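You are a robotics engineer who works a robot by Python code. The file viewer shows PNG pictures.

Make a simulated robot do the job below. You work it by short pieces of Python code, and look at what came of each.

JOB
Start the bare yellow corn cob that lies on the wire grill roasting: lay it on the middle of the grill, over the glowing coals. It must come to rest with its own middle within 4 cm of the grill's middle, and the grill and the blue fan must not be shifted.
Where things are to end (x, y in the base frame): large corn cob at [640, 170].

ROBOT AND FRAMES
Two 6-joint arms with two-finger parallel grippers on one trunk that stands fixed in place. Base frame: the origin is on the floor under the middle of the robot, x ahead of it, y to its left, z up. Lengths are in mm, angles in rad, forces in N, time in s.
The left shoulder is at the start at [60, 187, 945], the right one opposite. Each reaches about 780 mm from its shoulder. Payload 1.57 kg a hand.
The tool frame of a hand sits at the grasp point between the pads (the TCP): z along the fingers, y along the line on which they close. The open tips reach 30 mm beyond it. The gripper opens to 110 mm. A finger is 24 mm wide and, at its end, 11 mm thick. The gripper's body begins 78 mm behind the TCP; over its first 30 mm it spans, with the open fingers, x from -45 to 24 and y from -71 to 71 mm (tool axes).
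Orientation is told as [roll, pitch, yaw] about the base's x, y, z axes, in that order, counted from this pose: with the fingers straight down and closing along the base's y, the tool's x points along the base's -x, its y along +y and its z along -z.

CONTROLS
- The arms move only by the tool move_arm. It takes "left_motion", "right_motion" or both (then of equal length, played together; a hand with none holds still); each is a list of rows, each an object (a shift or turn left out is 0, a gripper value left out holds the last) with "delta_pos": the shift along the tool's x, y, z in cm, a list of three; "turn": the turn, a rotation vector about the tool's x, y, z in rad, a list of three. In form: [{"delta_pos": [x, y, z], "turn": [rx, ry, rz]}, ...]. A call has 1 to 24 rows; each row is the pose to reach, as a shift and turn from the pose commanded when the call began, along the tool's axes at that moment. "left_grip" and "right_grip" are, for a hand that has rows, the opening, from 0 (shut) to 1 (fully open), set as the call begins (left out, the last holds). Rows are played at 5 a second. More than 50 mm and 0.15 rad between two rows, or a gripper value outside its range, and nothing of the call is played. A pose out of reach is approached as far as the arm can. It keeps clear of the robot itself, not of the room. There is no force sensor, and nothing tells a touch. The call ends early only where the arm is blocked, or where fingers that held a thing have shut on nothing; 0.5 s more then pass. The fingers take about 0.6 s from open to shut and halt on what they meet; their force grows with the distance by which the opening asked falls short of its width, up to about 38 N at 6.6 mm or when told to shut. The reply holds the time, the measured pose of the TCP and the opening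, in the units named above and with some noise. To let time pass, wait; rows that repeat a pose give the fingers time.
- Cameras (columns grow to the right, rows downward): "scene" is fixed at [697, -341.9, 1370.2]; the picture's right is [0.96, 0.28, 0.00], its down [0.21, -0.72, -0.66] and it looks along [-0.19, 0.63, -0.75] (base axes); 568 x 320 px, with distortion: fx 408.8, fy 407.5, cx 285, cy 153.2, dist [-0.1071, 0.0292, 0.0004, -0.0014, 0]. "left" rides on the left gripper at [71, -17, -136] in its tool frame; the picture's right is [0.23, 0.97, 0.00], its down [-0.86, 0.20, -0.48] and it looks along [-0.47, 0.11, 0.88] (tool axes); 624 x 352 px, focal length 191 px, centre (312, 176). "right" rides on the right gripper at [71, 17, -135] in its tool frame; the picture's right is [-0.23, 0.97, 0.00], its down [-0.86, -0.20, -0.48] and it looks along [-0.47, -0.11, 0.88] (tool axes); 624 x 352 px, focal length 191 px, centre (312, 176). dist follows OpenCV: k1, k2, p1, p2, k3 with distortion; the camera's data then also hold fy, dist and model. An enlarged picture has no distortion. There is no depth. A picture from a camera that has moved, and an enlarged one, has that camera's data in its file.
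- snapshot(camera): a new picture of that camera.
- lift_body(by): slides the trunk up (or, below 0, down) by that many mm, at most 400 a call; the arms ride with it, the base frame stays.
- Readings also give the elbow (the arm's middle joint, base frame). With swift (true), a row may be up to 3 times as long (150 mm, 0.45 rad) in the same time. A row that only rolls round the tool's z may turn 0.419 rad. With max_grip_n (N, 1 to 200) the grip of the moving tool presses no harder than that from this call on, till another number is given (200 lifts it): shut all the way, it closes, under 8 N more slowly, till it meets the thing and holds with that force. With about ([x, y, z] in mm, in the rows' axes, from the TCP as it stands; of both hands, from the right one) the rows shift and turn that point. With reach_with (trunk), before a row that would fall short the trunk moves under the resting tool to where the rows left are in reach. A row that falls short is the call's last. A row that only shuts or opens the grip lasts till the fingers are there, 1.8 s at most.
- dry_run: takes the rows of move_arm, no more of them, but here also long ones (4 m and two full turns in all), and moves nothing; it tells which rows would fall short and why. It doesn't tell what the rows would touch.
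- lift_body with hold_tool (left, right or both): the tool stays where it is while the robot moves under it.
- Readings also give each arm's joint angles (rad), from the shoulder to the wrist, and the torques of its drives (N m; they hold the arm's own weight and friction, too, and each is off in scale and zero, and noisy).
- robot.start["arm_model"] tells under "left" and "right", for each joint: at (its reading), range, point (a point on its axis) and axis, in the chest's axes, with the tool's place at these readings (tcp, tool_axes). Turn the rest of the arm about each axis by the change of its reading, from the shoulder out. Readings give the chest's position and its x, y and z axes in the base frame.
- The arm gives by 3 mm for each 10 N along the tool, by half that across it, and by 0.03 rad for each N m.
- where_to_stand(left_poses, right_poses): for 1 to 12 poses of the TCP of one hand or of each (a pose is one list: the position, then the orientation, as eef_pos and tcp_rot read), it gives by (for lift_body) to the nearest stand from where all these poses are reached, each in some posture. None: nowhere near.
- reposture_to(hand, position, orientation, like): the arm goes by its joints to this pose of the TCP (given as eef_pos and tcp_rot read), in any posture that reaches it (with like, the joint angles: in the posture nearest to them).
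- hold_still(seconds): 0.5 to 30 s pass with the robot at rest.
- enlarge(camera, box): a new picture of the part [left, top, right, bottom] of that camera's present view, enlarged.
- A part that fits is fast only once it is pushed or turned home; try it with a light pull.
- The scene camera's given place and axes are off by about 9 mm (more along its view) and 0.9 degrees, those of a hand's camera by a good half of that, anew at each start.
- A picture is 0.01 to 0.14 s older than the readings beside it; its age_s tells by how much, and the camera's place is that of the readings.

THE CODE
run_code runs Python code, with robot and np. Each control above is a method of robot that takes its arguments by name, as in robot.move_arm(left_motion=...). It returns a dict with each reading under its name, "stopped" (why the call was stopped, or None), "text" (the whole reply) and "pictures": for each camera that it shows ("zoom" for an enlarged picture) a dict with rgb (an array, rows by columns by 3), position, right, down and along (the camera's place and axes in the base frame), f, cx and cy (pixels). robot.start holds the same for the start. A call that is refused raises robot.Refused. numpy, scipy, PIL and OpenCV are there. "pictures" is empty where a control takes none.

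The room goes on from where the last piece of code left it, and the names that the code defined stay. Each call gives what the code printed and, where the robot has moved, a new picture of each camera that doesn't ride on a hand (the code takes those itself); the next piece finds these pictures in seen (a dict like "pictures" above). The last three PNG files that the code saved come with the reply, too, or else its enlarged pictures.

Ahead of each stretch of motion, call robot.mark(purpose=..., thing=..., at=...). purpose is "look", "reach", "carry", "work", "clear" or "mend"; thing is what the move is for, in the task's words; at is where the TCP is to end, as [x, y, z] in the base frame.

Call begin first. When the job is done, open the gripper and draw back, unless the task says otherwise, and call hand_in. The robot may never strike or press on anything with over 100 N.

Request:
begin()

```text
The code runs in /workdir/runs/start0.
clock: 0.0
left_eef_pos: [464.1, 288.2, 930.0]
left_tcp_rot: [0.0, 0.0, -0.002]
left_opening: 110.1
left_joint angles: [0.244, 0.48, 0.0, 1.262, 0.0, 1.398, -0.244]
left_joint torques: [-0.63, -12.42, 0.39, -4.01, -0.13, 0.0, -0.05]
left_elbow: [217.0, 223.1, 1180.7]
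right_eef_pos: [458.2, -122.2, 848.6]
right_tcp_rot: [0.001, -0.002, 0.001]
right_opening: 110.1
right_joint angles: [-0.162, 0.492, 0.0, 1.567, 0.0, 1.079, 0.161]
right_joint torques: [0.98, -9.29, -1.06, -4.71, 0.01, 0.09, -0.11]
right_elbow: [222.5, -159.5, 1181.2]
trunk travel left (down, up): [-473.0, 517.0]
chest position: [1.6, 0.2, 943.6]
chest axes: [[1.0, 0.0, -0.0015], [0.0, 1.0, -0.0005], [0.0015, 0.0005, 1.0]]
at 0 s; pictures: scene
```

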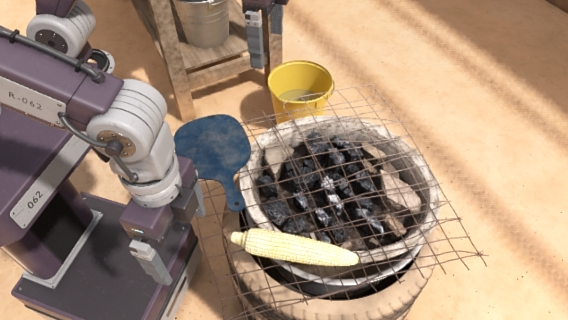

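```python
from PIL import Image
import cv2
print(robot.start.keys())
P={}
for c in ['scene','left','right']:
    r=robot.snapshot(camera=c)
    p=r['pictures'][c]; P[c]=p
    print(c,{k:v for k,v in p.items() if k!='rgb'})
    Image.fromarray(p['rgb']).resize((p['rgb'].shape[1]*2,p['rgb'].shape[0]*2),Image.LANCZOS).save(c+'.png')
print(robot.start['arm_model'])
```

```text
dict_keys(['stopped', 'text', 'clock', 'left_eef_pos', 'left_tcp_rot', 'left_opening', 'left_joint angles', 'left_joint torques', 'left_elbow', 'right_eef_pos', 'right_tcp_rot', 'right_opening', 'right_joint angles', 'right_joint torques', 'right_elbow', 'trunk travel left (down, up)', 'chest position', 'chest axes', 'pictures', 'arm_model'])
scene {'position': array([ 697. , -341.9, 1370.2]), 'right': array([0.9588, 0.2842, 0.    ]), 'down': array([ 0.2145, -0.7238, -0.6558]), 'along': array([-0.1864,  0.6288, -0.7549]), 'f': 408.8, 'cx': 285.0, 'cy': 153.2, 'fy': 407.5, 'dist': array([-0.1071,  0.0292,  0.0004, -0.0014,  0.    ]), 'model': 'radial', 'age_s': 0.108}
left {'position': array([ 393.6,  271.4, 1064.2]), 'right': array([-2.271e-01,  9.739e-01,  3.000e-04]), 'down': array([0.8555, 0.1993, 0.4778]), 'along': array([ 0.4653,  0.1087, -0.8784]), 'f': 190.7, 'cx': 312.0, 'cy': 176.0, 'age_s': 0.045}
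right {'position': array([ 387.5, -107.1,  983.8]), 'right': array([ 2.265e-01,  9.740e-01, -2.000e-04]), 'down': array([ 0.8545, -0.1986,  0.4801]), 'along': array([ 0.4676, -0.109 , -0.8772]), 'f': 190.7, 'cx': 312.0, 'cy': 176.0, 'age_s': 0.053}
{'left': {'at': [0.24452, 0.47979, 0.0, 1.26257, 0.0, 1.39836, -0.24452], 'range': [[-2.25147, 2.25147], [-0.31416, 2.70526], [0.0, 0.0], [0.03491, 2.56563], [-2.86234, 2.86234], [-0.95993, 2.00713], [-3.00197, 3.00197]], 'point': [[58.7, 187.0, -99.5], [58.6, 186.9, 0.5], [96.8, 196.5, 76.6], [214.9, 225.9, 238.8], [297.3, 246.5, 258.1], [460.7, 287.2, 229.2], [460.9, 287.3, 159.2]], 'axis': [[-0.0015, -0.0005, 1.0], [-0.242, 0.9703, 0.0001], [0.0, 0.0, 0.0], [-0.242, 0.9703, 0.0001], [-0.9563, -0.2386, 0.1691], [-0.242, 0.9703, 0.0001], [-0.0024, -0.0007, 1.0]], 'slides': [False, False, False, False, False, False, False], 'tcp': [461.3, 287.4, -13.8], 'tool_axes': [[-1.0, 0.0, -0.0024], [0.0, 1.0, 0.0007], [0.0024, 0.0007, -1.0]]}, 'right': {'at': [-0.16162, 0.49306, 0.0, 1.56661, 0.00017, 1.07879, 0.1604], 'range': [[-2.25147, 2.25147], [-0.31416, 2.70526], [0.0, 0.0], [0.03491, 2.56563], [-2.86234, 2.86234], [-0.95993, 2.00713], [-3.00197, 3.00197]], 'point': [[58.7, -187.8, -99.7], [58.6, -187.8, 0.3], [98.5, -181.3, 75.9], [220.7, -161.4, 236.5], [306.3, -147.5, 228.3], [455.3, -123.1, 148.3], [455.6, -123.0, 78.3]], 'axis': [[0.0015, 0.0005, -1.0], [-0.161, 0.987, 0.0002], [0.0, 0.0, 0.0], [-0.161, 0.987, 0.0002], [0.872, 0.1423, -0.4683], [-0.1609, 0.987, 0.0004], [0.0045, 0.0012, -1.0]], 'slides': [False, False, False, False, False, False, False], 'tcp': [456.4, -122.8, -94.7], 'tool_axes': [[-1.0, -0.0011, -0.0045], [-0.0011, 1.0, 0.0012], [0.0045, 0.0012, -1.0]]}}
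at 0 s; pictures: scene.png, left.png, right.png
```

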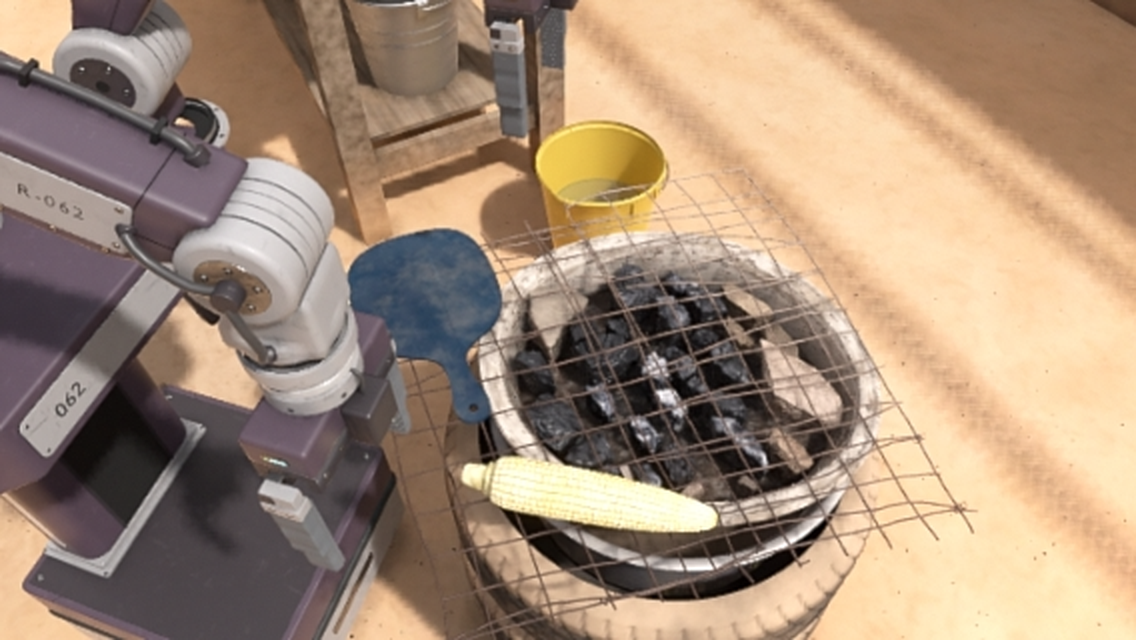

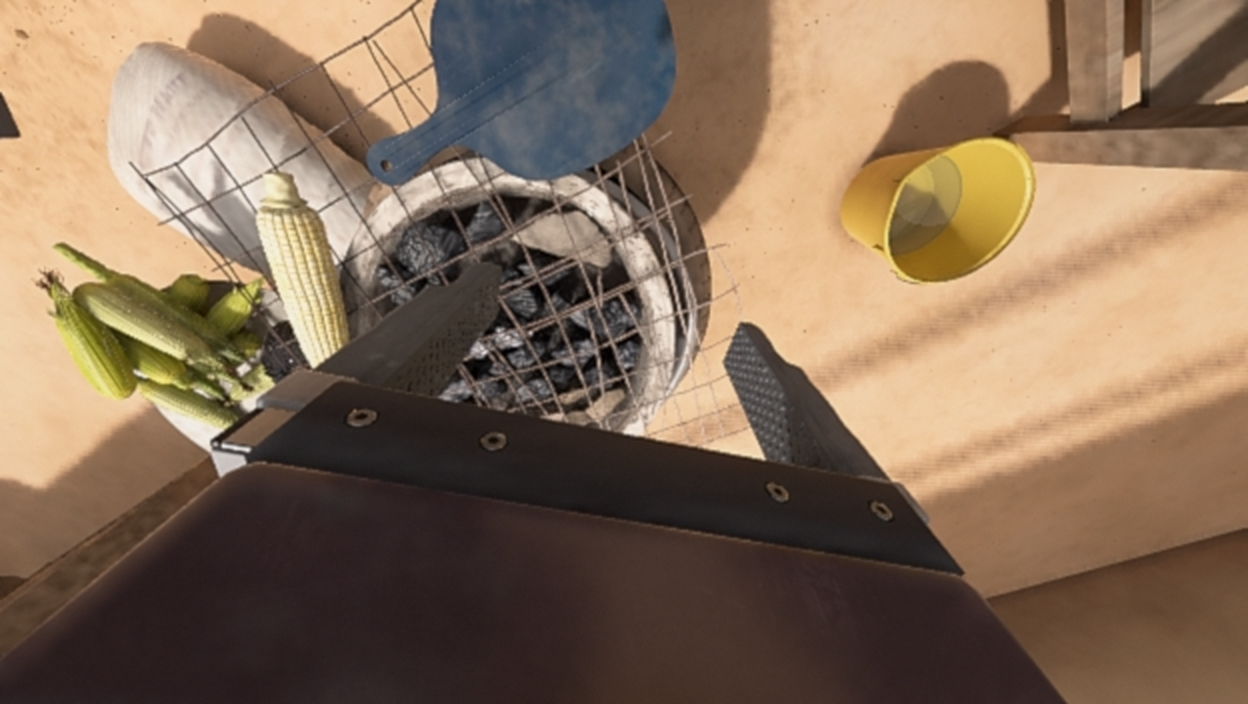

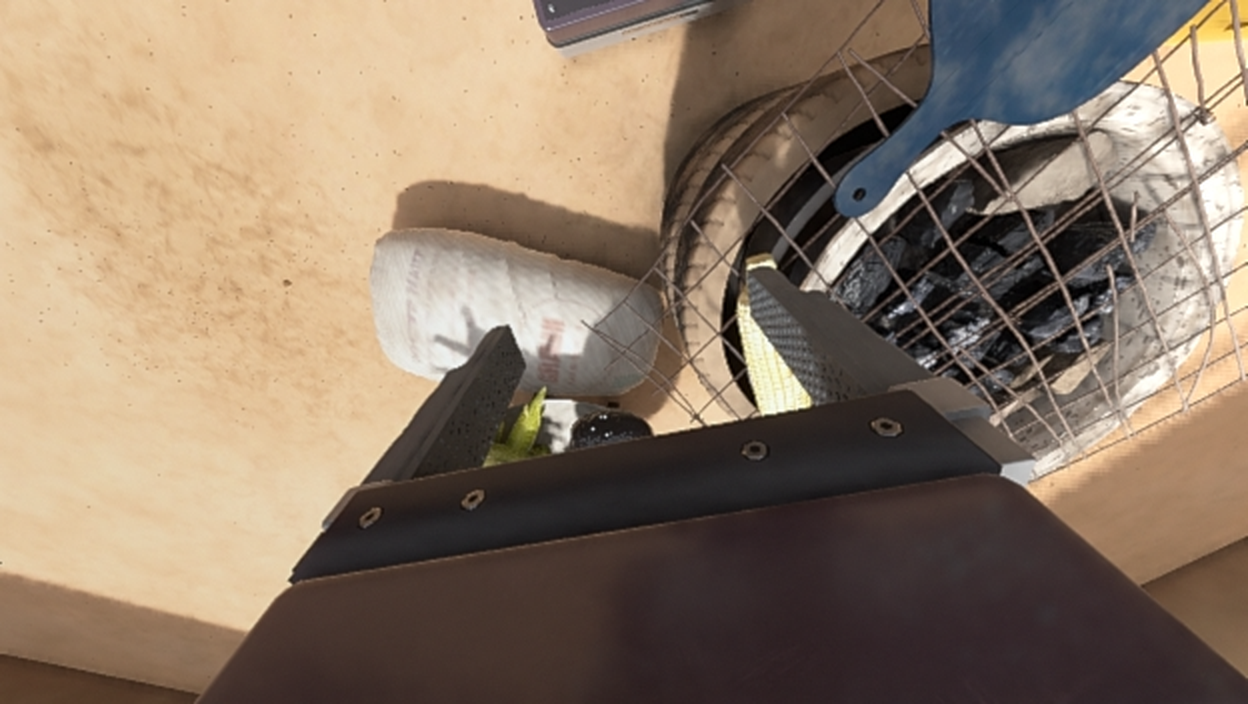

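```python
Z={}
for c,b in [('scene',[215,180,375,290]),('left',[100,60,220,200]),('right',[340,80,460,220])]:
    r=robot.enlarge(camera=c,box=b)
    p=r['pictures']['zoom']; Z[c]=p
    print(c,p['rgb'].shape,{k:v for k,v in p.items() if k!='rgb'})
    Image.fromarray(p['rgb']).save('z'+c+'.png')
```

```text
scene (319, 568, 3) {'position': array([ 697. , -341.9, 1370.2]), 'right': array([0.9588, 0.2842, 0.    ]), 'down': array([ 0.2145, -0.7238, -0.6558]), 'along': array([-0.1864,  0.6288, -0.7549]), 'f': 1157.5, 'cx': 254.5, 'cy': -76.3, 'age_s': 0.108}
left (352, 624, 3) {'position': array([ 393.6,  271.4, 1064.2]), 'right': array([-2.271e-01,  9.739e-01,  3.000e-04]), 'down': array([0.8555, 0.1993, 0.4778]), 'along': array([ 0.4653,  0.1087, -0.8784]), 'f': 479.4, 'cx': 694.2, 'cy': 291.7, 'age_s': 0.045}
right (352, 624, 3) {'position': array([ 387.5, -107.1,  983.8]), 'right': array([ 2.265e-01,  9.740e-01, -2.000e-04]), 'down': array([ 0.8545, -0.1986,  0.4801]), 'along': array([ 0.4676, -0.109 , -0.8772]), 'f': 479.4, 'cx': 90.7, 'cy': 241.4, 'age_s': 0.053}
at 0 s; pictures: zscene.png, zleft.png, zright.png
```

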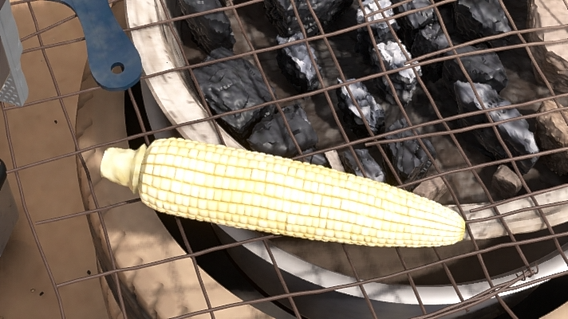

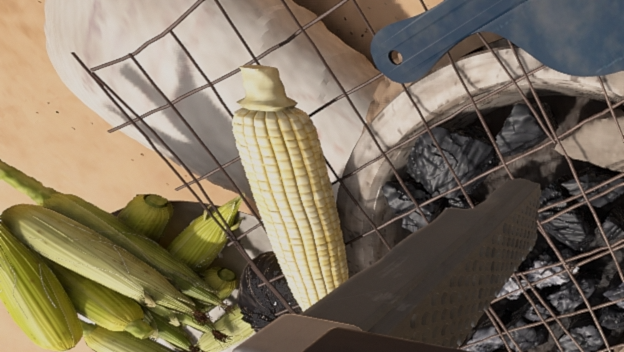

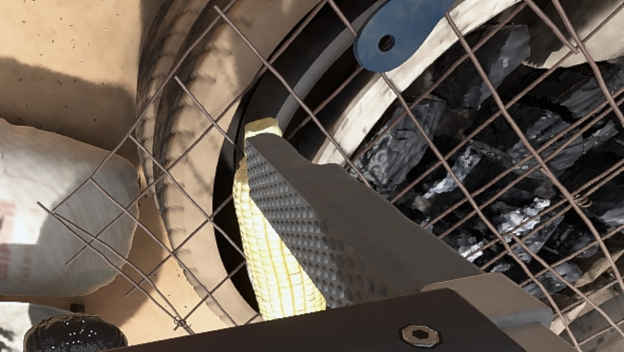

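```python
def ray(p,u,v):
    if 'dist' in p:
        K=np.array([[p['f'],0,p['cx']],[0,p['fy'],p['cy']],[0,0,1]])
        x,y=cv2.undistortPoints(np.array([[[u,v]]],float),K,np.array(p['dist']))[0,0]
    else:
        x=(u-p['cx'])/p['f']; y=(v-p['cy'])/p['f']
    d=x*p['right']+y*p['down']+p['along']
    return np.array(p['position'],float),d/np.linalg.norm(d)
def tri(rs):
    A=np.zeros((3,3));b=np.zeros(3)
    for o,d in rs:
        M=np.eye(3)-np.outer(d,d);A+=M;b+=M@o
    X=np.linalg.solve(A,b)
    return X.round(1),[round(float(np.linalg.norm(np.cross(X-o,d))),1) for o,d in rs]
def atz(p,u,v,z):
    o,d=ray(p,u,v);return o+d*(z-o[2])/d[2]
def proj(p,X):
    q=np.array(X)-p['position'];z=q@p['along'];x=q@p['right']/z;y=q@p['down']/z
    if 'dist' in p:
        k1,k2,p1,p2,k3=p['dist'];r2=x*x+y*y;s=1+k1*r2+k2*r2*r2
        x,y=x*s+2*p1*x*y+p2*(r2+2*x*x),y*s+p1*(r2+2*y*y)+2*p2*x*y
    return np.array([p['cx']+p['f']*x,p['cy']+p.get('fy',p['f'])*y])
h=[ray(Z['scene'],117,68),ray(Z['left'],396,57),ray(Z['right'],386,43)]
print('hole',tri(h),tri(h[1:]),tri(h[:2]))
s=[ray(Z['scene'],104,163),ray(Z['left'],259,68),ray(Z['right'],261,122)]
print('stem',tri(s),tri(s[1:]),tri(s[:2]))
print('corner',tri([ray(Z['left'],72,53),ray(Z['right'],38,202)]))
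print('wire end',tri([ray(Z['left'],108,131),ray(Z['right'],66,265)]))
print('wire end',tri([ray(Z['left'],176,189),ray(Z['right'],126,297)]))
for z in (720,740,760,780):
    print(z,atz(Z['scene'],104,163,z).round(),atz(Z['scene'],145,172,z).round(),atz(Z['scene'],465,228,z).round())
r=robot.enlarge(camera='scene',box=[170,70,510,320]);Zg=r['pictures']['zoom']
Image.fromarray(Zg['rgb']).resize((1136,640),Image.LANCZOS).save('zg.png')
```

```text
hole (array([463.7,  66.3, 674.7]), [12.2, 5.3, 8.1]) (array([460.9,  60.3, 669.5]), [0.7, 0.7]) (array([464.9,  70.5, 682.2]), [7.6, 7.6])
stem (array([488.5, -16.7, 695.4]), [11.5, 4.5, 7.9]) (array([485.9, -22.9, 690.9]), [0.1, 0.1]) (array([489.8, -11.9, 700.7]), [7.1, 7.1])
corner (array([ 514.3, -175.8,  667. ]), [1.8, 1.8])
wire end (array([ 570.2, -169.4,  666.9]), [2.0, 2.0])
wire end (array([ 609.8, -129.9,  666.8]), [2.3, 2.3])
720 [502. -19. 720.] [529. -18. 720.] [728.   2. 720.]
740 [508. -29. 740.] [534. -28. 740.] [727.  -9. 740.]
760 [514. -39. 760.] [540. -38. 760.] [726. -19. 760.]
780 [520. -49. 780.] [545. -48. 780.] [725. -30. 780.]
at 0 s; pictures: zg.png
```

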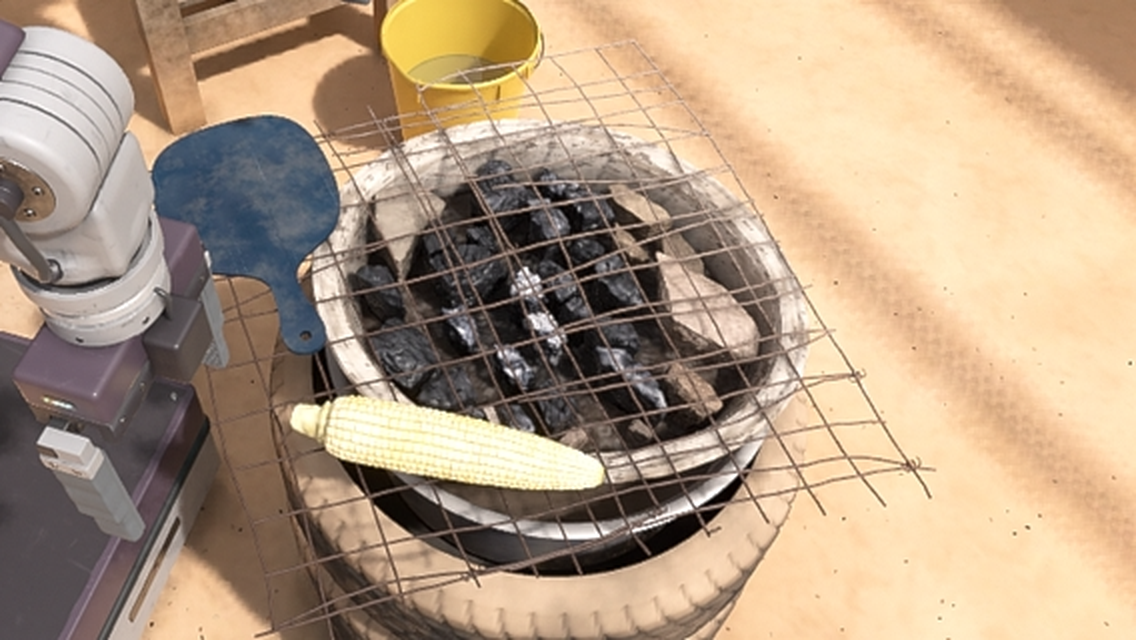

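```python
def projN(p,X):
    q=X-p['position'];z=q@p['along'];x=q@p['right']/z;y=q@p['down']/z
    if 'dist' in p:
        k1,k2,p1,p2,k3=p['dist'];r2=x*x+y*y;s=1+k1*r2+k2*r2*r2
        x,y=x*s+2*p1*x*y+p2*(r2+2*x*x),y*s+p1*(r2+2*y*y)+2*p2*x*y
    return p['cx']+p['f']*x,p['cy']+p.get('fy',p['f'])*y
def ortho(p,z,x0=300,x1=1000,y0=-220,y1=520,s=1.3):
    xs=np.arange(x0,x1,1/s);ys=np.arange(y1,y0,-1/s)
    X,Y=np.meshgrid(xs,ys);u,v=projN(p,np.dstack([X,Y,np.full_like(X,z)]))
    im=cv2.remap(np.ascontiguousarray(p['rgb']),u.astype('f'),v.astype('f'),cv2.INTER_CUBIC)
    for x in range((x0//100+1)*100,x1,100):
        for y in range((y0//100+1)*100,y1,100):
            c=(int((x-x0)*s),int((y1-y)*s));cv2.drawMarker(im,c,(0,255,0),0,8);cv2.putText(im,f'{x},{y}',(c[0]+3,c[1]-3),0,0.35,(0,160,0))
    cv2.circle(im,(int((640-x0)*s),int((y1-170)*s)),int(40*s),(255,0,0))
    return im
Zl=robot.enlarge(camera='left',box=[50,0,400,230])['pictures']['zoom']
Zr=robot.enlarge(camera='right',box=[280,0,624,250])['pictures']['zoom']
for n,p in [('s',Zg),('l',Zl),('r',Zr)]:
    Image.fromarray(ortho(p,668)).save('o'+n+'.png')
```

```text
at 0 s; pictures: os.png, ol.png, or.png
```

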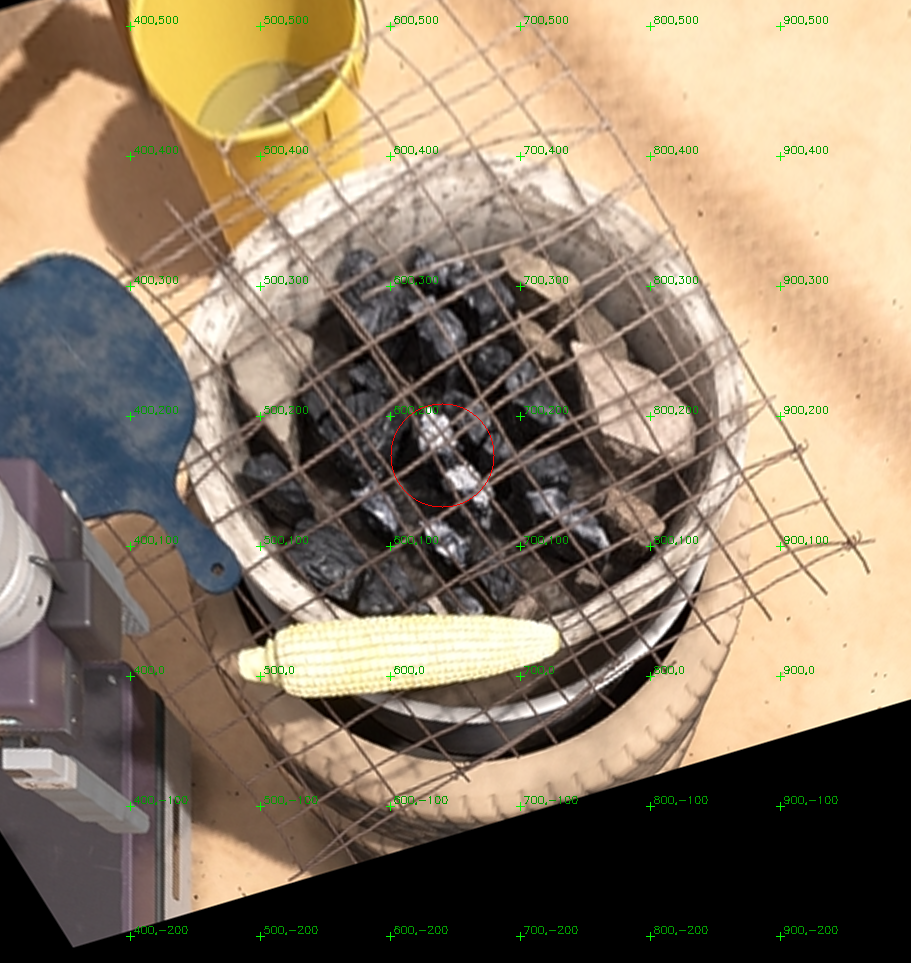

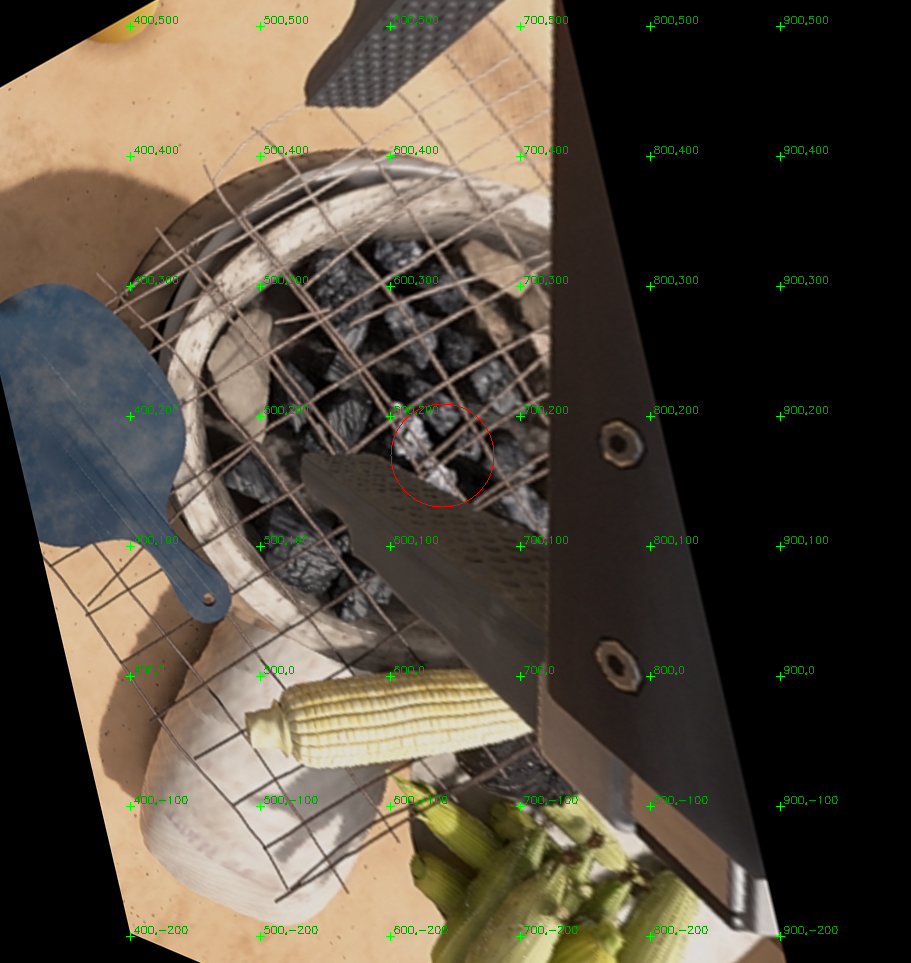

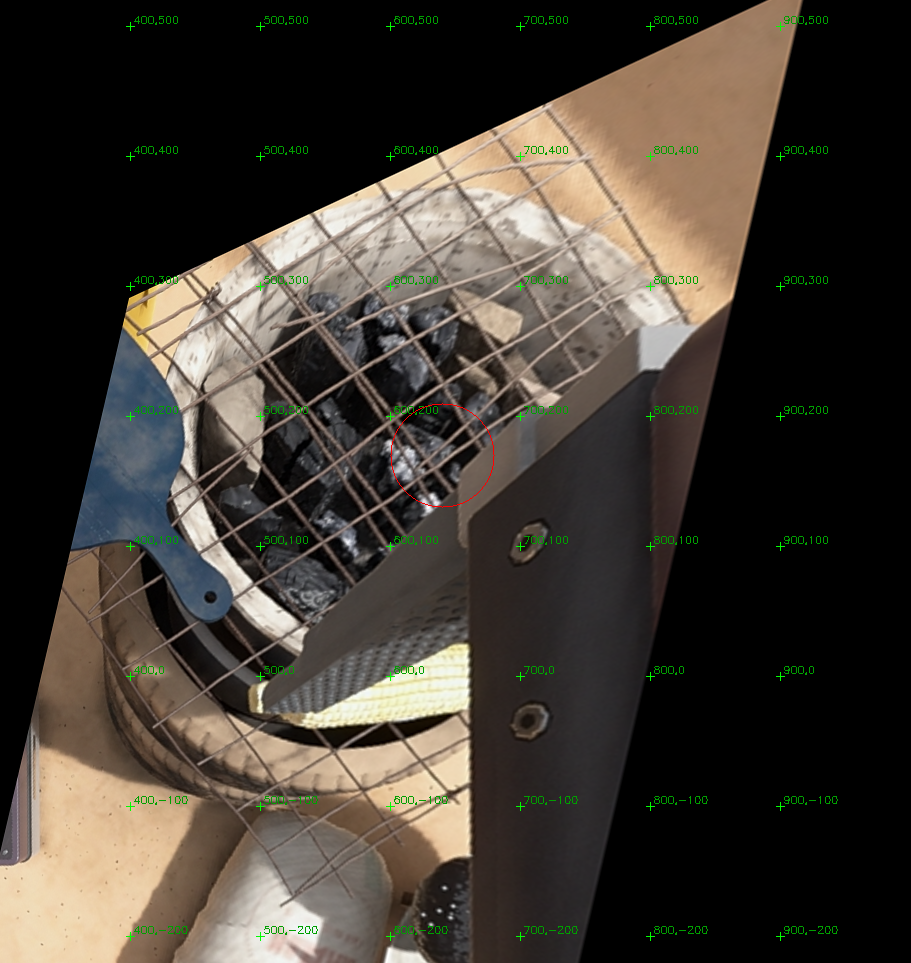

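```python
from scipy.spatial.transform import Rotation as R, Slerp
from scipy.optimize import least_squares
R0=np.diag([-1.,1,-1])
def Rm(rpy): return R.from_euler('xyz',rpy).as_matrix()@R0
def rows(p0,r0,poses):
    A=Rm(r0);out=[]
    for p,r in poses:
        out.append({'delta_pos':(A.T@(np.array(p)-p0)/10).tolist(),'turn':R.from_matrix(A.T@Rm(r)).as_rotvec().tolist()})
    return out
m=robot.start['arm_model']['right'];ch=np.array(robot.start['chest position'])
def fk(q):
    T=np.eye(3);t=np.zeros(3);pts=[]
    for i in range(7):
        a=np.array(m['axis'][i]);pt=np.array(m['point'][i]);pts.append(T@pt+t+ch)
        Q=R.from_rotvec(a*(q[i]-m['at'][i])).as_matrix()
        t=t+T@(pt-Q@pt);T=T@Q
    return T@np.array(m['tcp'])+t+ch,T@np.array(m['tool_axes']).T,pts
def ik(p,r,q0):
    def f(q):
        a,b,_=fk(q);return np.r_[a-p,200*R.from_matrix(b.T@Rm(r)).as_rotvec(),q[2]]
    s=least_squares(f,q0);return s.x,np.linalg.norm(s.fun)
p0=np.array(robot.start['right_eef_pos']);r0=np.array(robot.start['right_tcp_rot'])
for tilt in (0.66,0.70,0.75):
    poses=[([560,-16,775],[0,-tilt,0.087]),([598,-13,705],[0,-tilt,0.087]),([598,-13,760],[0,-tilt,0.087]),([632,166,760],[0,-tilt,0.44]),([632,166,705],[0,-tilt,0.44]),([560,125,810],[0,-tilt,0.44])]
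    q=np.array(m['at'])
    for p,r in poses:
        q,e=ik(np.array(p),r,q);print(tilt,p,q.round(2),round(e,1),fk(q)[2][5].round())
    print(robot.dry_run(right_motion=rows(p0,r0,poses))['text'])
```

```text
0.66 [560, -16, 775] [-0.42  0.68  0.    1.8  -1.44  0.21  1.71] 0.0 [412. -29. 967.]
0.66 [598, -13, 705] [-0.39  0.95 -0.    1.59 -1.73  0.19  1.98] 0.0 [450. -26. 897.]
0.66 [598, -13, 760] [-0.39  0.81  0.    1.61 -1.12  0.21  1.36] 0.0 [450. -26. 952.]
0.66 [632, 166, 760] [-0.59  1.21  0.    0.75 -0.17  0.54  0.26] 0.0 [497. 103. 952.]
0.66 [632, 166, 705] [-0.59  1.33  0.    0.71 -0.2   0.45  0.3 ] 0.0 [497. 103. 897.]
0.66 [560, 125, 810] [-0.6   0.76 -0.    1.46 -0.35  0.28  0.46] 0.0 [ 425.   62. 1002.]
every row is in reach
0.7 [560, -16, 775] [-0.43  0.68  0.    1.84 -1.79  0.22  2.06] 0.0 [404. -30. 961.]
0.7 [598, -13, 705] [-0.4   0.95 -0.    1.63 -2.06  0.23  2.31] 0.0 [442. -27. 891.]
0.7 [598, -13, 760] [-0.4   0.8  -0.    1.65 -1.5   0.2   1.74] 0.0 [442. -27. 946.]
0.7 [632, 166, 760] [-0.59  1.17 -0.    0.85 -0.23  0.44  0.32] 0.0 [490.  99. 946.]
0.7 [632, 166, 705] [-0.59  1.29 -0.    0.81 -0.28  0.35  0.38] 0.0 [490.  99. 891.]
0.7 [560, 125, 810] [-0.6   0.75  0.    1.51 -0.51  0.21  0.62] 0.0 [418.  58. 996.]
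every row is in reach
0.75 [560, -16, 775] [-0.44  0.68  0.    1.89  1.04 -0.28 -0.76] 0.0 [395. -30. 953.]
0.75 [598, -13, 705] [-0.41  0.95 -0.    1.67  0.83 -0.29 -0.57] 0.0 [433. -27. 883.]
0.75 [598, -13, 760] [-0.41  0.8  -0.    1.7   1.21 -0.23 -0.97] 0.0 [433. -27. 938.]
0.75 [632, 166, 760] [-0.59  1.14  0.    0.95  2.81 -0.32 -2.72] 0.0 [482.  95. 938.]
0.75 [632, 166, 705] [-0.59  1.27 -0.    0.91  2.7  -0.24 -2.6 ] 0.0 [482.  95. 883.]
0.75 [560, 125, 810] [-0.61  0.74  0.    1.57  2.24 -0.14 -2.12] 0.0 [410.  54. 988.]
every row is in reach
at 0 s; pictures: scene
```

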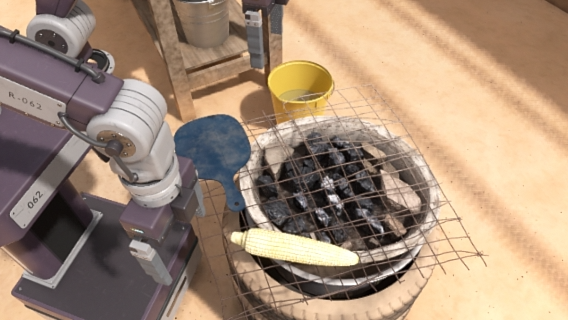

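```python
TILT=0.64
def line(p0,r0,p1,r1,n,bulge=np.zeros(3)):
    sl=Slerp([0,1],R.from_euler('xyz',[r0,r1]));out=[]
    for i in range(1,n+1):
        s=(1-np.cos(np.pi*i/n))/2
        out.append((np.array(p0)*(1-s)+np.array(p1)*s+4*s*(1-s)*np.array(bulge),sl(min(s,1)).as_euler('xyz')))
    return out
def show(r):
    print({k:r[k] for k in ['stopped','clock','right_eef_pos','right_tcp_rot','right_opening','right_joint angles','right_joint torques','left_eef_pos','chest position']})
p1=np.array([560,-17,775.]);r1=np.array([0,-TILT,0.087])
mo=rows(p0,r0,line(p0,r0,p1,r1,11,[0,0,10]))
print(robot.dry_run(right_motion=mo)['text'])
robot.mark(purpose='reach',thing='bare yellow corn cob',at=[598,-13,706])
r=robot.move_arm(right_motion=mo,right_grip=0.82);show(r)
Z2={}
for c,b in [('scene',[170,140,390,300]),('left',[60,40,260,200]),('right',[160,60,460,260])]:
    p=robot.enlarge(camera=c,box=b)['pictures']['zoom']; Z2[c]=p
    Image.fromarray(p['rgb']).resize((p['rgb'].shape[1]*2,p['rgb'].shape[0]*2),Image.LANCZOS).save('z'+c+'.png')
```

```text
every row is in reach
{'stopped': None, 'clock': 3.4, 'right_eef_pos': [560.2, -17.1, 775.3], 'right_tcp_rot': [0.0, -0.641, 0.087], 'right_opening': 90.1, 'right_joint angles': [-0.415, 0.674, 0.0, 1.796, -1.299, 0.202, 1.559], 'right_joint torques': [1.59, -9.9, -0.81, -4.82, -0.19, -0.09, -0.02], 'left_eef_pos': [464.1, 288.6, 930.1], 'chest position': [1.6, 0.5, 943.6]}
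at 3 s; pictures: scene, zscene.png, zleft.png, zright.png
```

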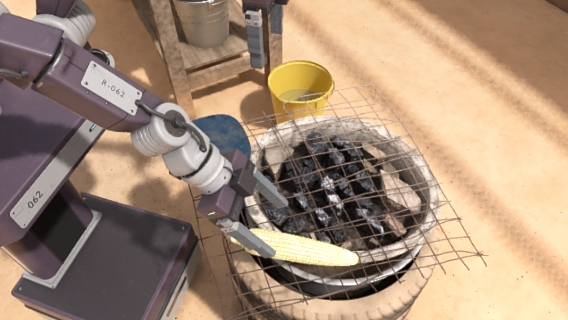

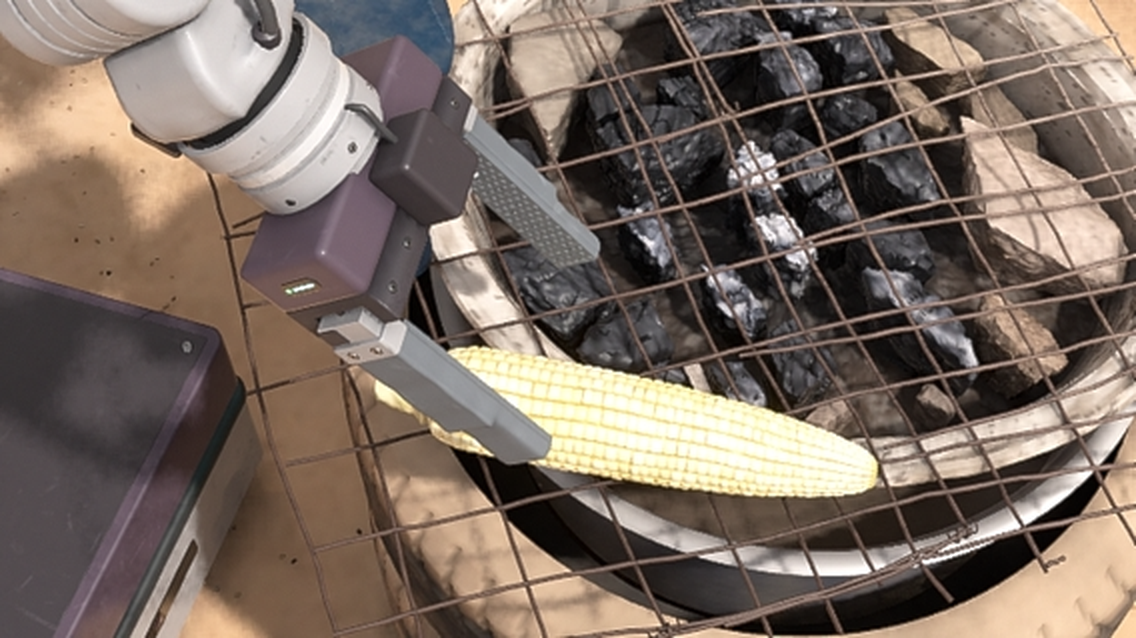

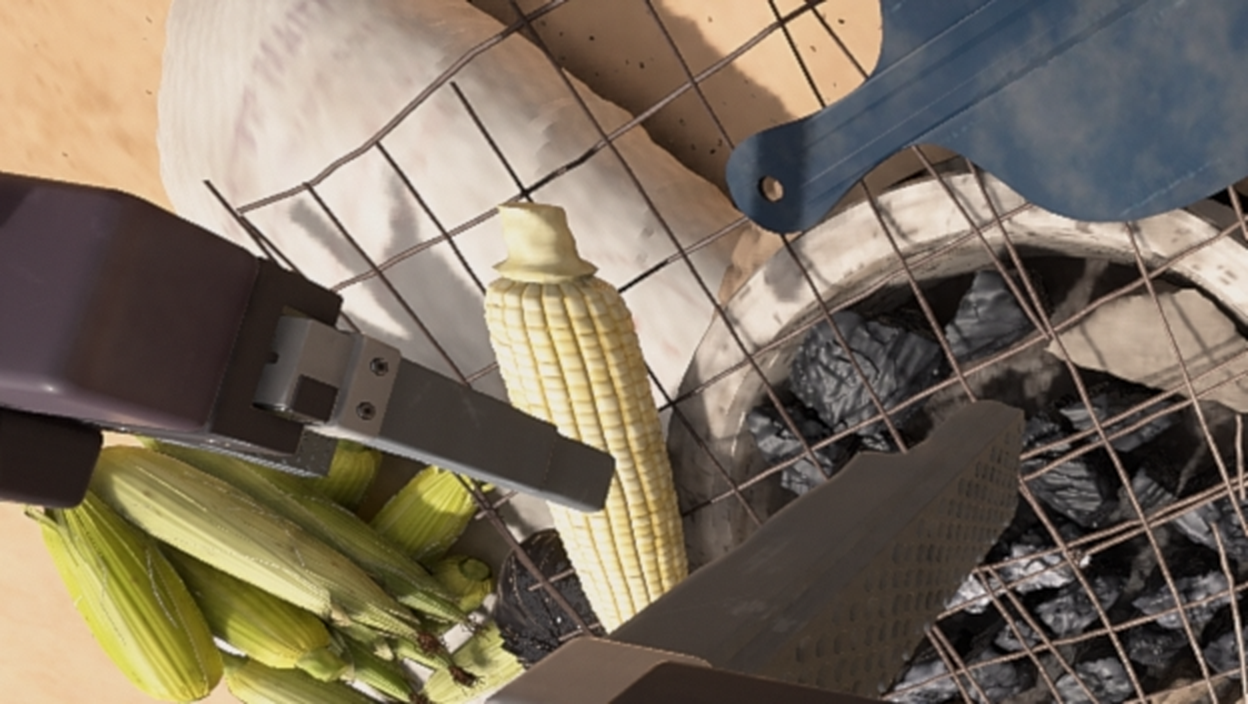

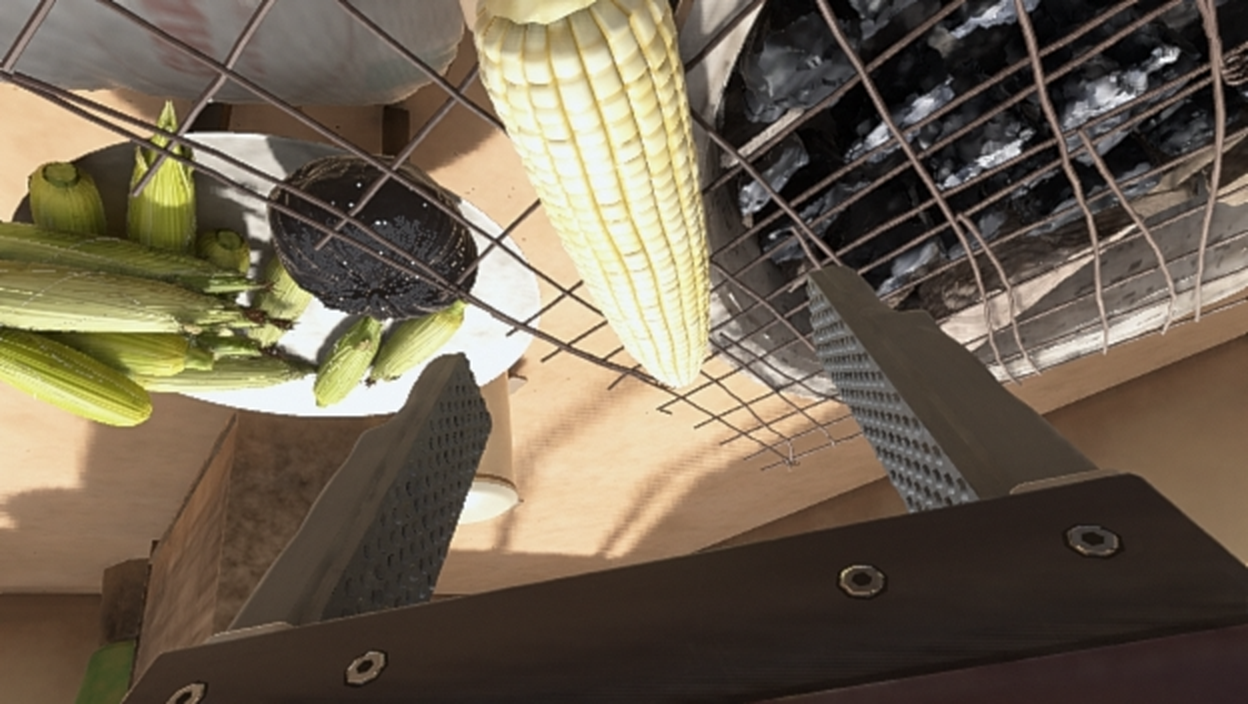

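```python
pc=np.array(r['right_eef_pos']);A=Rm(r['right_tcp_rot'])
for c in Z2:
    for y in (-45,45,55):
        print(c,y,[ (2*proj(Z2[c],pc+A@np.array([x,y,30]))).round() for x in (-10,10)])
Zr2=robot.enlarge(camera='right',box=[130,0,530,225])['pictures']['zoom']
print(Zr2['position'])
Image.fromarray(Zr2['rgb']).resize((1248,704),Image.LANCZOS).save('a.png')
Image.fromarray(np.hstack([ortho(p,669,440,780,-160,240,1.8) for p in (Zl,Zr2)])).save('b.png')
Image.fromarray(np.vstack([ortho(p,692,440,780,-70,50,2.5) for p in (Zl,Zr2,Zg)])).save('c.png')
```

```text
scene -45 [array([533., 473.]), array([497., 479.])]
scene 45 [array([577., 292.]), array([543., 300.])]
scene 55 [array([582., 273.]), array([548., 282.])]
left -45 [array([353., 486.]), array([367., 437.])]
left 45 [array([594., 517.]), array([606., 468.])]
left 55 [array([621., 520.]), array([632., 472.])]
right -45 [array([490., 418.]), array([466., 355.])]
right 45 [array([808., 352.]), array([800., 282.])]
right 55 [array([846., 344.]), array([839., 273.])]
[420.4 -14.  841.4]
at 3 s; pictures: a.png, b.png, c.png
```

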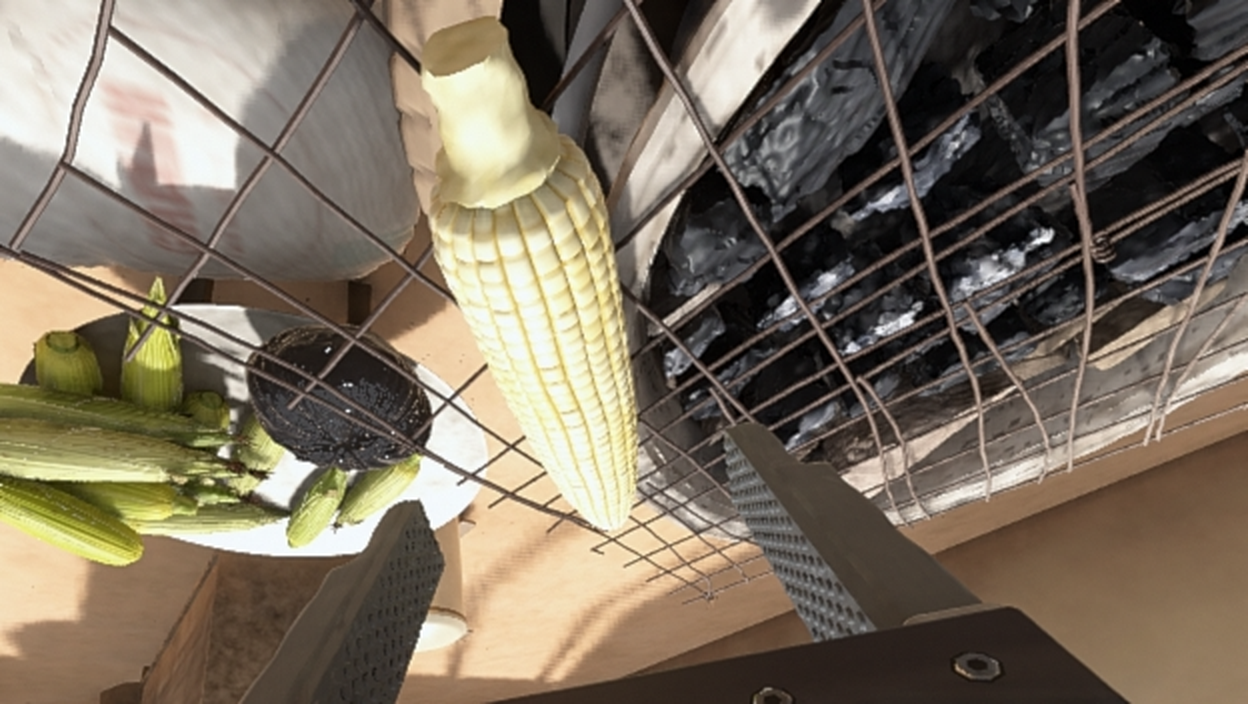

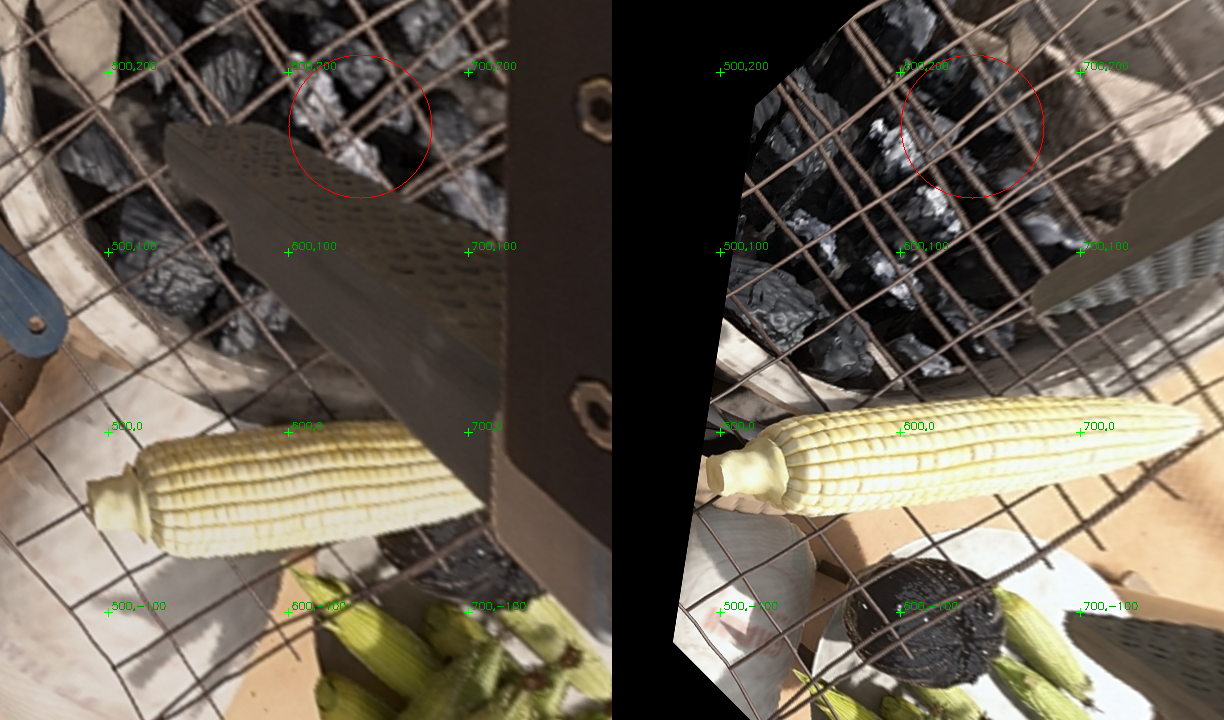

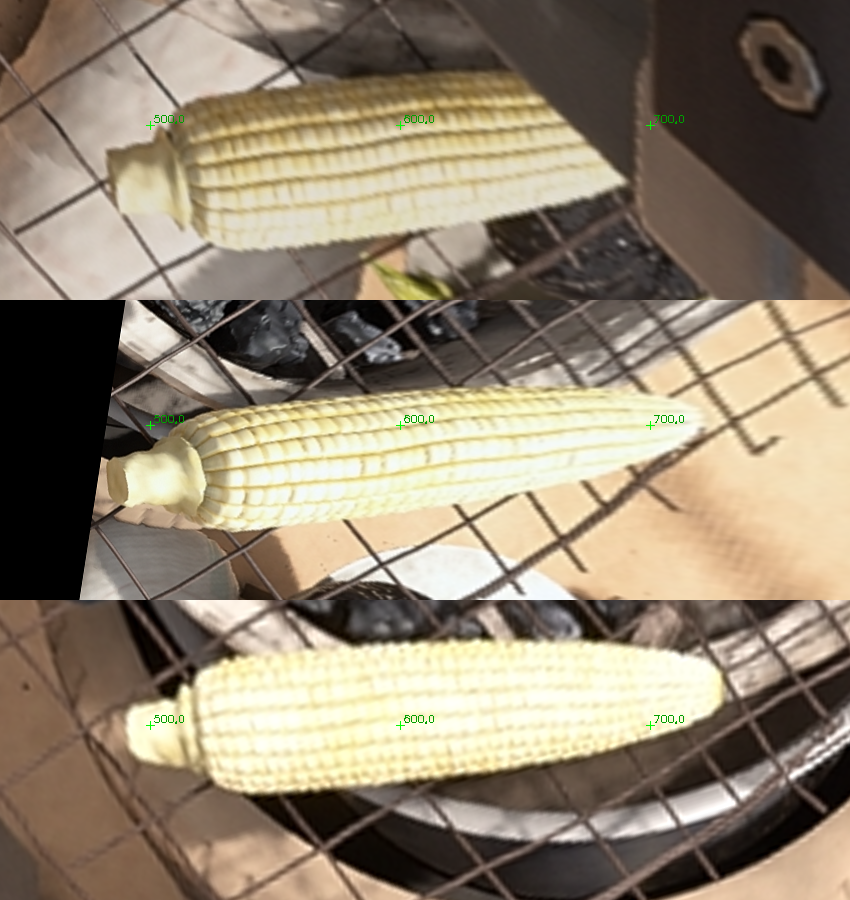

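```python
def half(u,v): return (u/2-0.25,v/2-0.25)
def lo(u,v): return tuple(proj(Zl,[440+u/1.8,240-v/1.8,669]))
def ro(u,v): return tuple(proj(Zr2,[440+(u-612)/1.8,240-v/1.8,669]))
obs={
'hole':[('s',Z['scene'],(117,68)),('l',Z['left'],(396,57)),('r',Z['right'],(386,43))],
'stem':[('s',Z['scene'],(105,163)),('l',Z['left'],(259,68)),('r',Z['right'],(261,123)),('r',Zr2,half(463,46))],
'A':[('l',Z['left'],(176,189)),('r',Z['right'],(126,297)),('r',Zr2,half(291,407)),('s',Zg,half(400,590))],
'B':[('l',Z['left'],(108,131)),('r',Z['right'],(66,265)),('r',Zr2,half(129,358))],
'corner':[('l',Z['left'],(72,53)),('r',Z['right'],(38,202)),('s',Zg,half(256,636))],
'knot':[('r',Zr2,half(709,596)),('s',Zg,half(914,465))],
'hook':[('r',Zr2,half(597,548)),('s',Z2['scene'],half(1042,567))],
'mid':[('r',Zr2,half(1102,247)),('l',Zl,lo(298,60))],
'x1':[('l',Zl,lo(279,626)),('r',Zr2,ro(886,627))],
'x2':[('l',Zl,lo(115,666)),('r',Zr2,ro(729,667))],
'x3':[('l',Zl,lo(182,630)),('r',Zr2,ro(793,632))],
'wend':[('l',Zl,lo(405,200)),('r',Zr2,half(966,306)),('s',Z2['scene'],half(786,226))],
'wend2':[('r',Zr2,half(863,378)),('s',Z2['scene'],half(741,354))],
'tip':[('r',Zr2,half(612,524)),('s',Z['scene'],(464,229))],
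}
obs['wend'].pop()
known=[('s',Z2['scene'],half(579,262),[0,45,30]),('r',Z2['right'],half(478,387),[0,-45,30]),('r',Z2['right'],half(808,278),[10.5,45,30]),('l',Z2['left'],half(609.5,486),[0,53,30])]
ci={'s':0,'l':1,'r':2}
def adj(p,d):
    M=np.array([p['right'],p['down'],p['along']]).T;q=dict(p);q['position']=p['position']+M@d[:3]
    N=M@R.from_rotvec(d[3:]).as_matrix();q['right'],q['down'],q['along']=N.T;return q
names=list(obs);X0=[tri([ray(p,*uv) for _,p,uv in obs[n]])[0] for n in names]
sig=np.r_[[6,6,9],[.01]*3,[3]*3,[.006]*3,[3]*3,[.006]*3]
def f(x):
    D=x[:18].reshape(3,6);X=x[18:].reshape(-1,3);e=[x[:18]/sig]
    for n,Xi in zip(names,X):
        for c,p,uv in obs[n]: e.append((proj(adj(p,D[ci[c]]),Xi)-uv)/(2.5 if n=='tip' else 1.2))
    for c,p,uv,t in known: e.append((proj(adj(p,D[ci[c]]),pc+A@np.array(t))-uv)/1.5)
    return np.concatenate(e)
s=least_squares(f,np.r_[np.zeros(18),np.ravel(X0)],x_scale='jac',loss='soft_l1')
D=s.x[:18].reshape(3,6);print(D.round(3),s.cost)
C=np.sqrt(np.diag(np.linalg.inv(s.jac.T@s.jac)))[18:].reshape(-1,3)
for n,Xi,c in zip(names,s.x[18:].reshape(-1,3),C):print(n,Xi.round(1),c.round(1))
print(s.fun.round(1))
```

```text
[[-2.617e+00  3.639e+00 -2.349e+01 -1.000e-02 -7.000e-03 -9.000e-03]
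 [ 2.428e+00 -1.180e-01  1.155e+00  1.000e-03  4.000e-03 -1.100e-02]
 [-1.026e+00  2.140e-01  1.450e+00 -1.000e-03 -0.000e+00  2.000e-03]] 94.20283687220797
hole [463.3  60.9 665.6] [1.1 1.  1.8]
stem [490.1 -23.4 686.2] [1.  0.8 1.4]
A [ 614.4 -129.6  662.1] [2.2 2.2 2.6]
B [ 576.6 -172.1  659.8] [1.6 1.8 2.3]
corner [ 519.5 -179.2  660.2] [1.3 1.6 2.2]
knot [964.4  92.8 658.6] [6.3 3.1 3.9]
hook [815.   -8.7 657.8] [3.9 1.9 3. ]
mid [609.4 209.7 659.2] [2.3 2.2 2.5]
x1 [ 606.1 -116.3  655.8] [2.9 2.5 3.2]
x2 [ 511.9 -139.3  656.9] [2.1 3.4 4.3]
x3 [ 550.4 -119.   656.1] [2.3 2.6 3.4]
wend [599.8 139.2 685.7] [2.8 2.  2.4]
wend2 [638.  115.  680.4] [2.4 2.2 2.4]
tip [730.4   1.6 684. ] [3.1 2.3 3.5]
[ -0.4   0.6  -2.6  -1.   -0.7  -0.9   0.8  -0.    0.4   0.1   0.6  -1.9
  -0.3   0.1   0.5  -0.1  -0.1   0.3  -0.1   0.7  -0.1   0.2   0.5  -0.2
   0.   -0.4   0.   -0.1  -0.2   1.8  -0.   -0.4  -0.9  -0.    2.2  -1.7
   0.    0.1   2.    6.5   0.    0.4   0.3  -0.1  -0.4  -0.    0.3   0.
  -0.5   0.4  -0.5  -0.6   0.6   0.2  -0.1   0.5  -0.5  -0.2   0.1  -0.3
  -0.    0.3   0.3  -0.7   0.   -0.   -0.    0.    0.   -0.   -0.    0.
  -0.    0.    0.   -0.    0.8 -27.1  -0.1   0.6  -1.1  -0.3   0.2 -49.
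   0.    0.   -0.    0.   -0.6   0.7   1.3  -0.1  -0.7  -0.1   0.    0.6]
at 3 s; pictures: none, as the robot has not moved
```

```python
obs.pop('wend');obs.pop('wend2');obs['A'].pop()
names=list(obs);X0=[tri([ray(p,*uv) for _,p,uv in obs[n]])[0] for n in names]
s=least_squares(f,np.r_[np.zeros(18),np.ravel(X0)],x_scale='jac',loss='soft_l1')
D=s.x[:18].reshape(3,6);np.set_printoptions(suppress=True);print(D.round(3),s.cost)
C=np.sqrt(np.diag(np.linalg.inv(s.jac.T@s.jac)))[18:].reshape(-1,3)
for n,Xi,c in zip(names,s.x[18:].reshape(-1,3),C):print(n,Xi.round(1),c.round(1))
print(s.fun.round(1))
def gray(p,c,z): return cv2.cvtColor(ortho(adj(p,D[ci[c]]),z,500,780,-100,260,2.0),cv2.COLOR_RGB2GRAY)
Zs=Zg
for nm,(pa,ca) in {'a':(Zl,'l'),'b':(Zg,'s')}.items():
    ims=[]
    for z in (658,663,668):
        a=gray(pa,ca,z);b=gray(Zr2,'r',z);ims.append(np.dstack([a,b,b]))
    Image.fromarray(np.hstack(ims)).save(nm+'.png')
Image.fromarray(np.vstack([ortho(adj(p,D[ci[c]]),686,440,780,-70,50,2.5) for p,c in ((Zl,'l'),(Zr2,'r'),(Zg,'s'))])).save('c.png')
```

```text
[[ -2.943   2.649 -12.756  -0.014  -0.008  -0.006]
 [  2.53    0.404   0.18   -0.001   0.005  -0.01 ]
 [ -0.671   0.278   1.251  -0.     -0.002   0.002]] 8.308024084100698
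hole [463.6  61.  664.9] [1.  1.  1.8]
stem [490.2 -23.2 685.9] [0.9 0.9 1.4]
A [ 617.7 -132.2  658.7] [1.9 1.6 2.1]
B [ 577.  -172.7  659. ] [1.5 1.8 2.3]
corner [ 519.4 -178.5  660.5] [1.3 1.6 2.1]
knot [958.1  90.1 660.3] [5.5 2.7 3.6]
hook [810.9  -9.8 659.4] [3.4 2.1 2.9]
mid [610.1 210.3 659. ] [2.2 2.2 2.5]
x1 [ 606.9 -116.9  654.8] [2.9 2.5 3.2]
x2 [ 512.3 -140.2  655.3] [2.1 3.4 4.3]
x3 [ 551.  -119.6  654.9] [2.3 2.6 3.4]
tip [727.6   0.7 685.1] [2.7 2.2 3.4]
[-0.5  0.4 -1.4 -1.4 -0.8 -0.6  0.8  0.1  0.1 -0.1  0.8 -1.6 -0.2  0.1
  0.4 -0.1 -0.3  0.4  0.1  0.2 -0.1  0.1  0.1 -0.1 -0.  -0.2  0.1 -0.4
  0.   1.6 -0.  -0.3 -0.1  1.   0.2 -0.7 -0.5 -0.  -0.   0.2  0.1 -0.1
 -0.2 -0.   0.  -0.2  0.4  0.3 -0.6  0.4  0.1  0.1 -0.   0.1 -1.  -0.3
  0.2 -0.5 -0.1  0.3  0.4 -0.8  0.  -0.  -0.   0.   0.1 -0.1 -0.   0.1
  0.  -0.  -0.   0.  -0.2 -0.1  0.1 -0.1 -0.   0.3  1.3 -0.1 -0.9 -0.2
 -0.   0.2]
at 3 s; pictures: a.png, b.png, c.png
```

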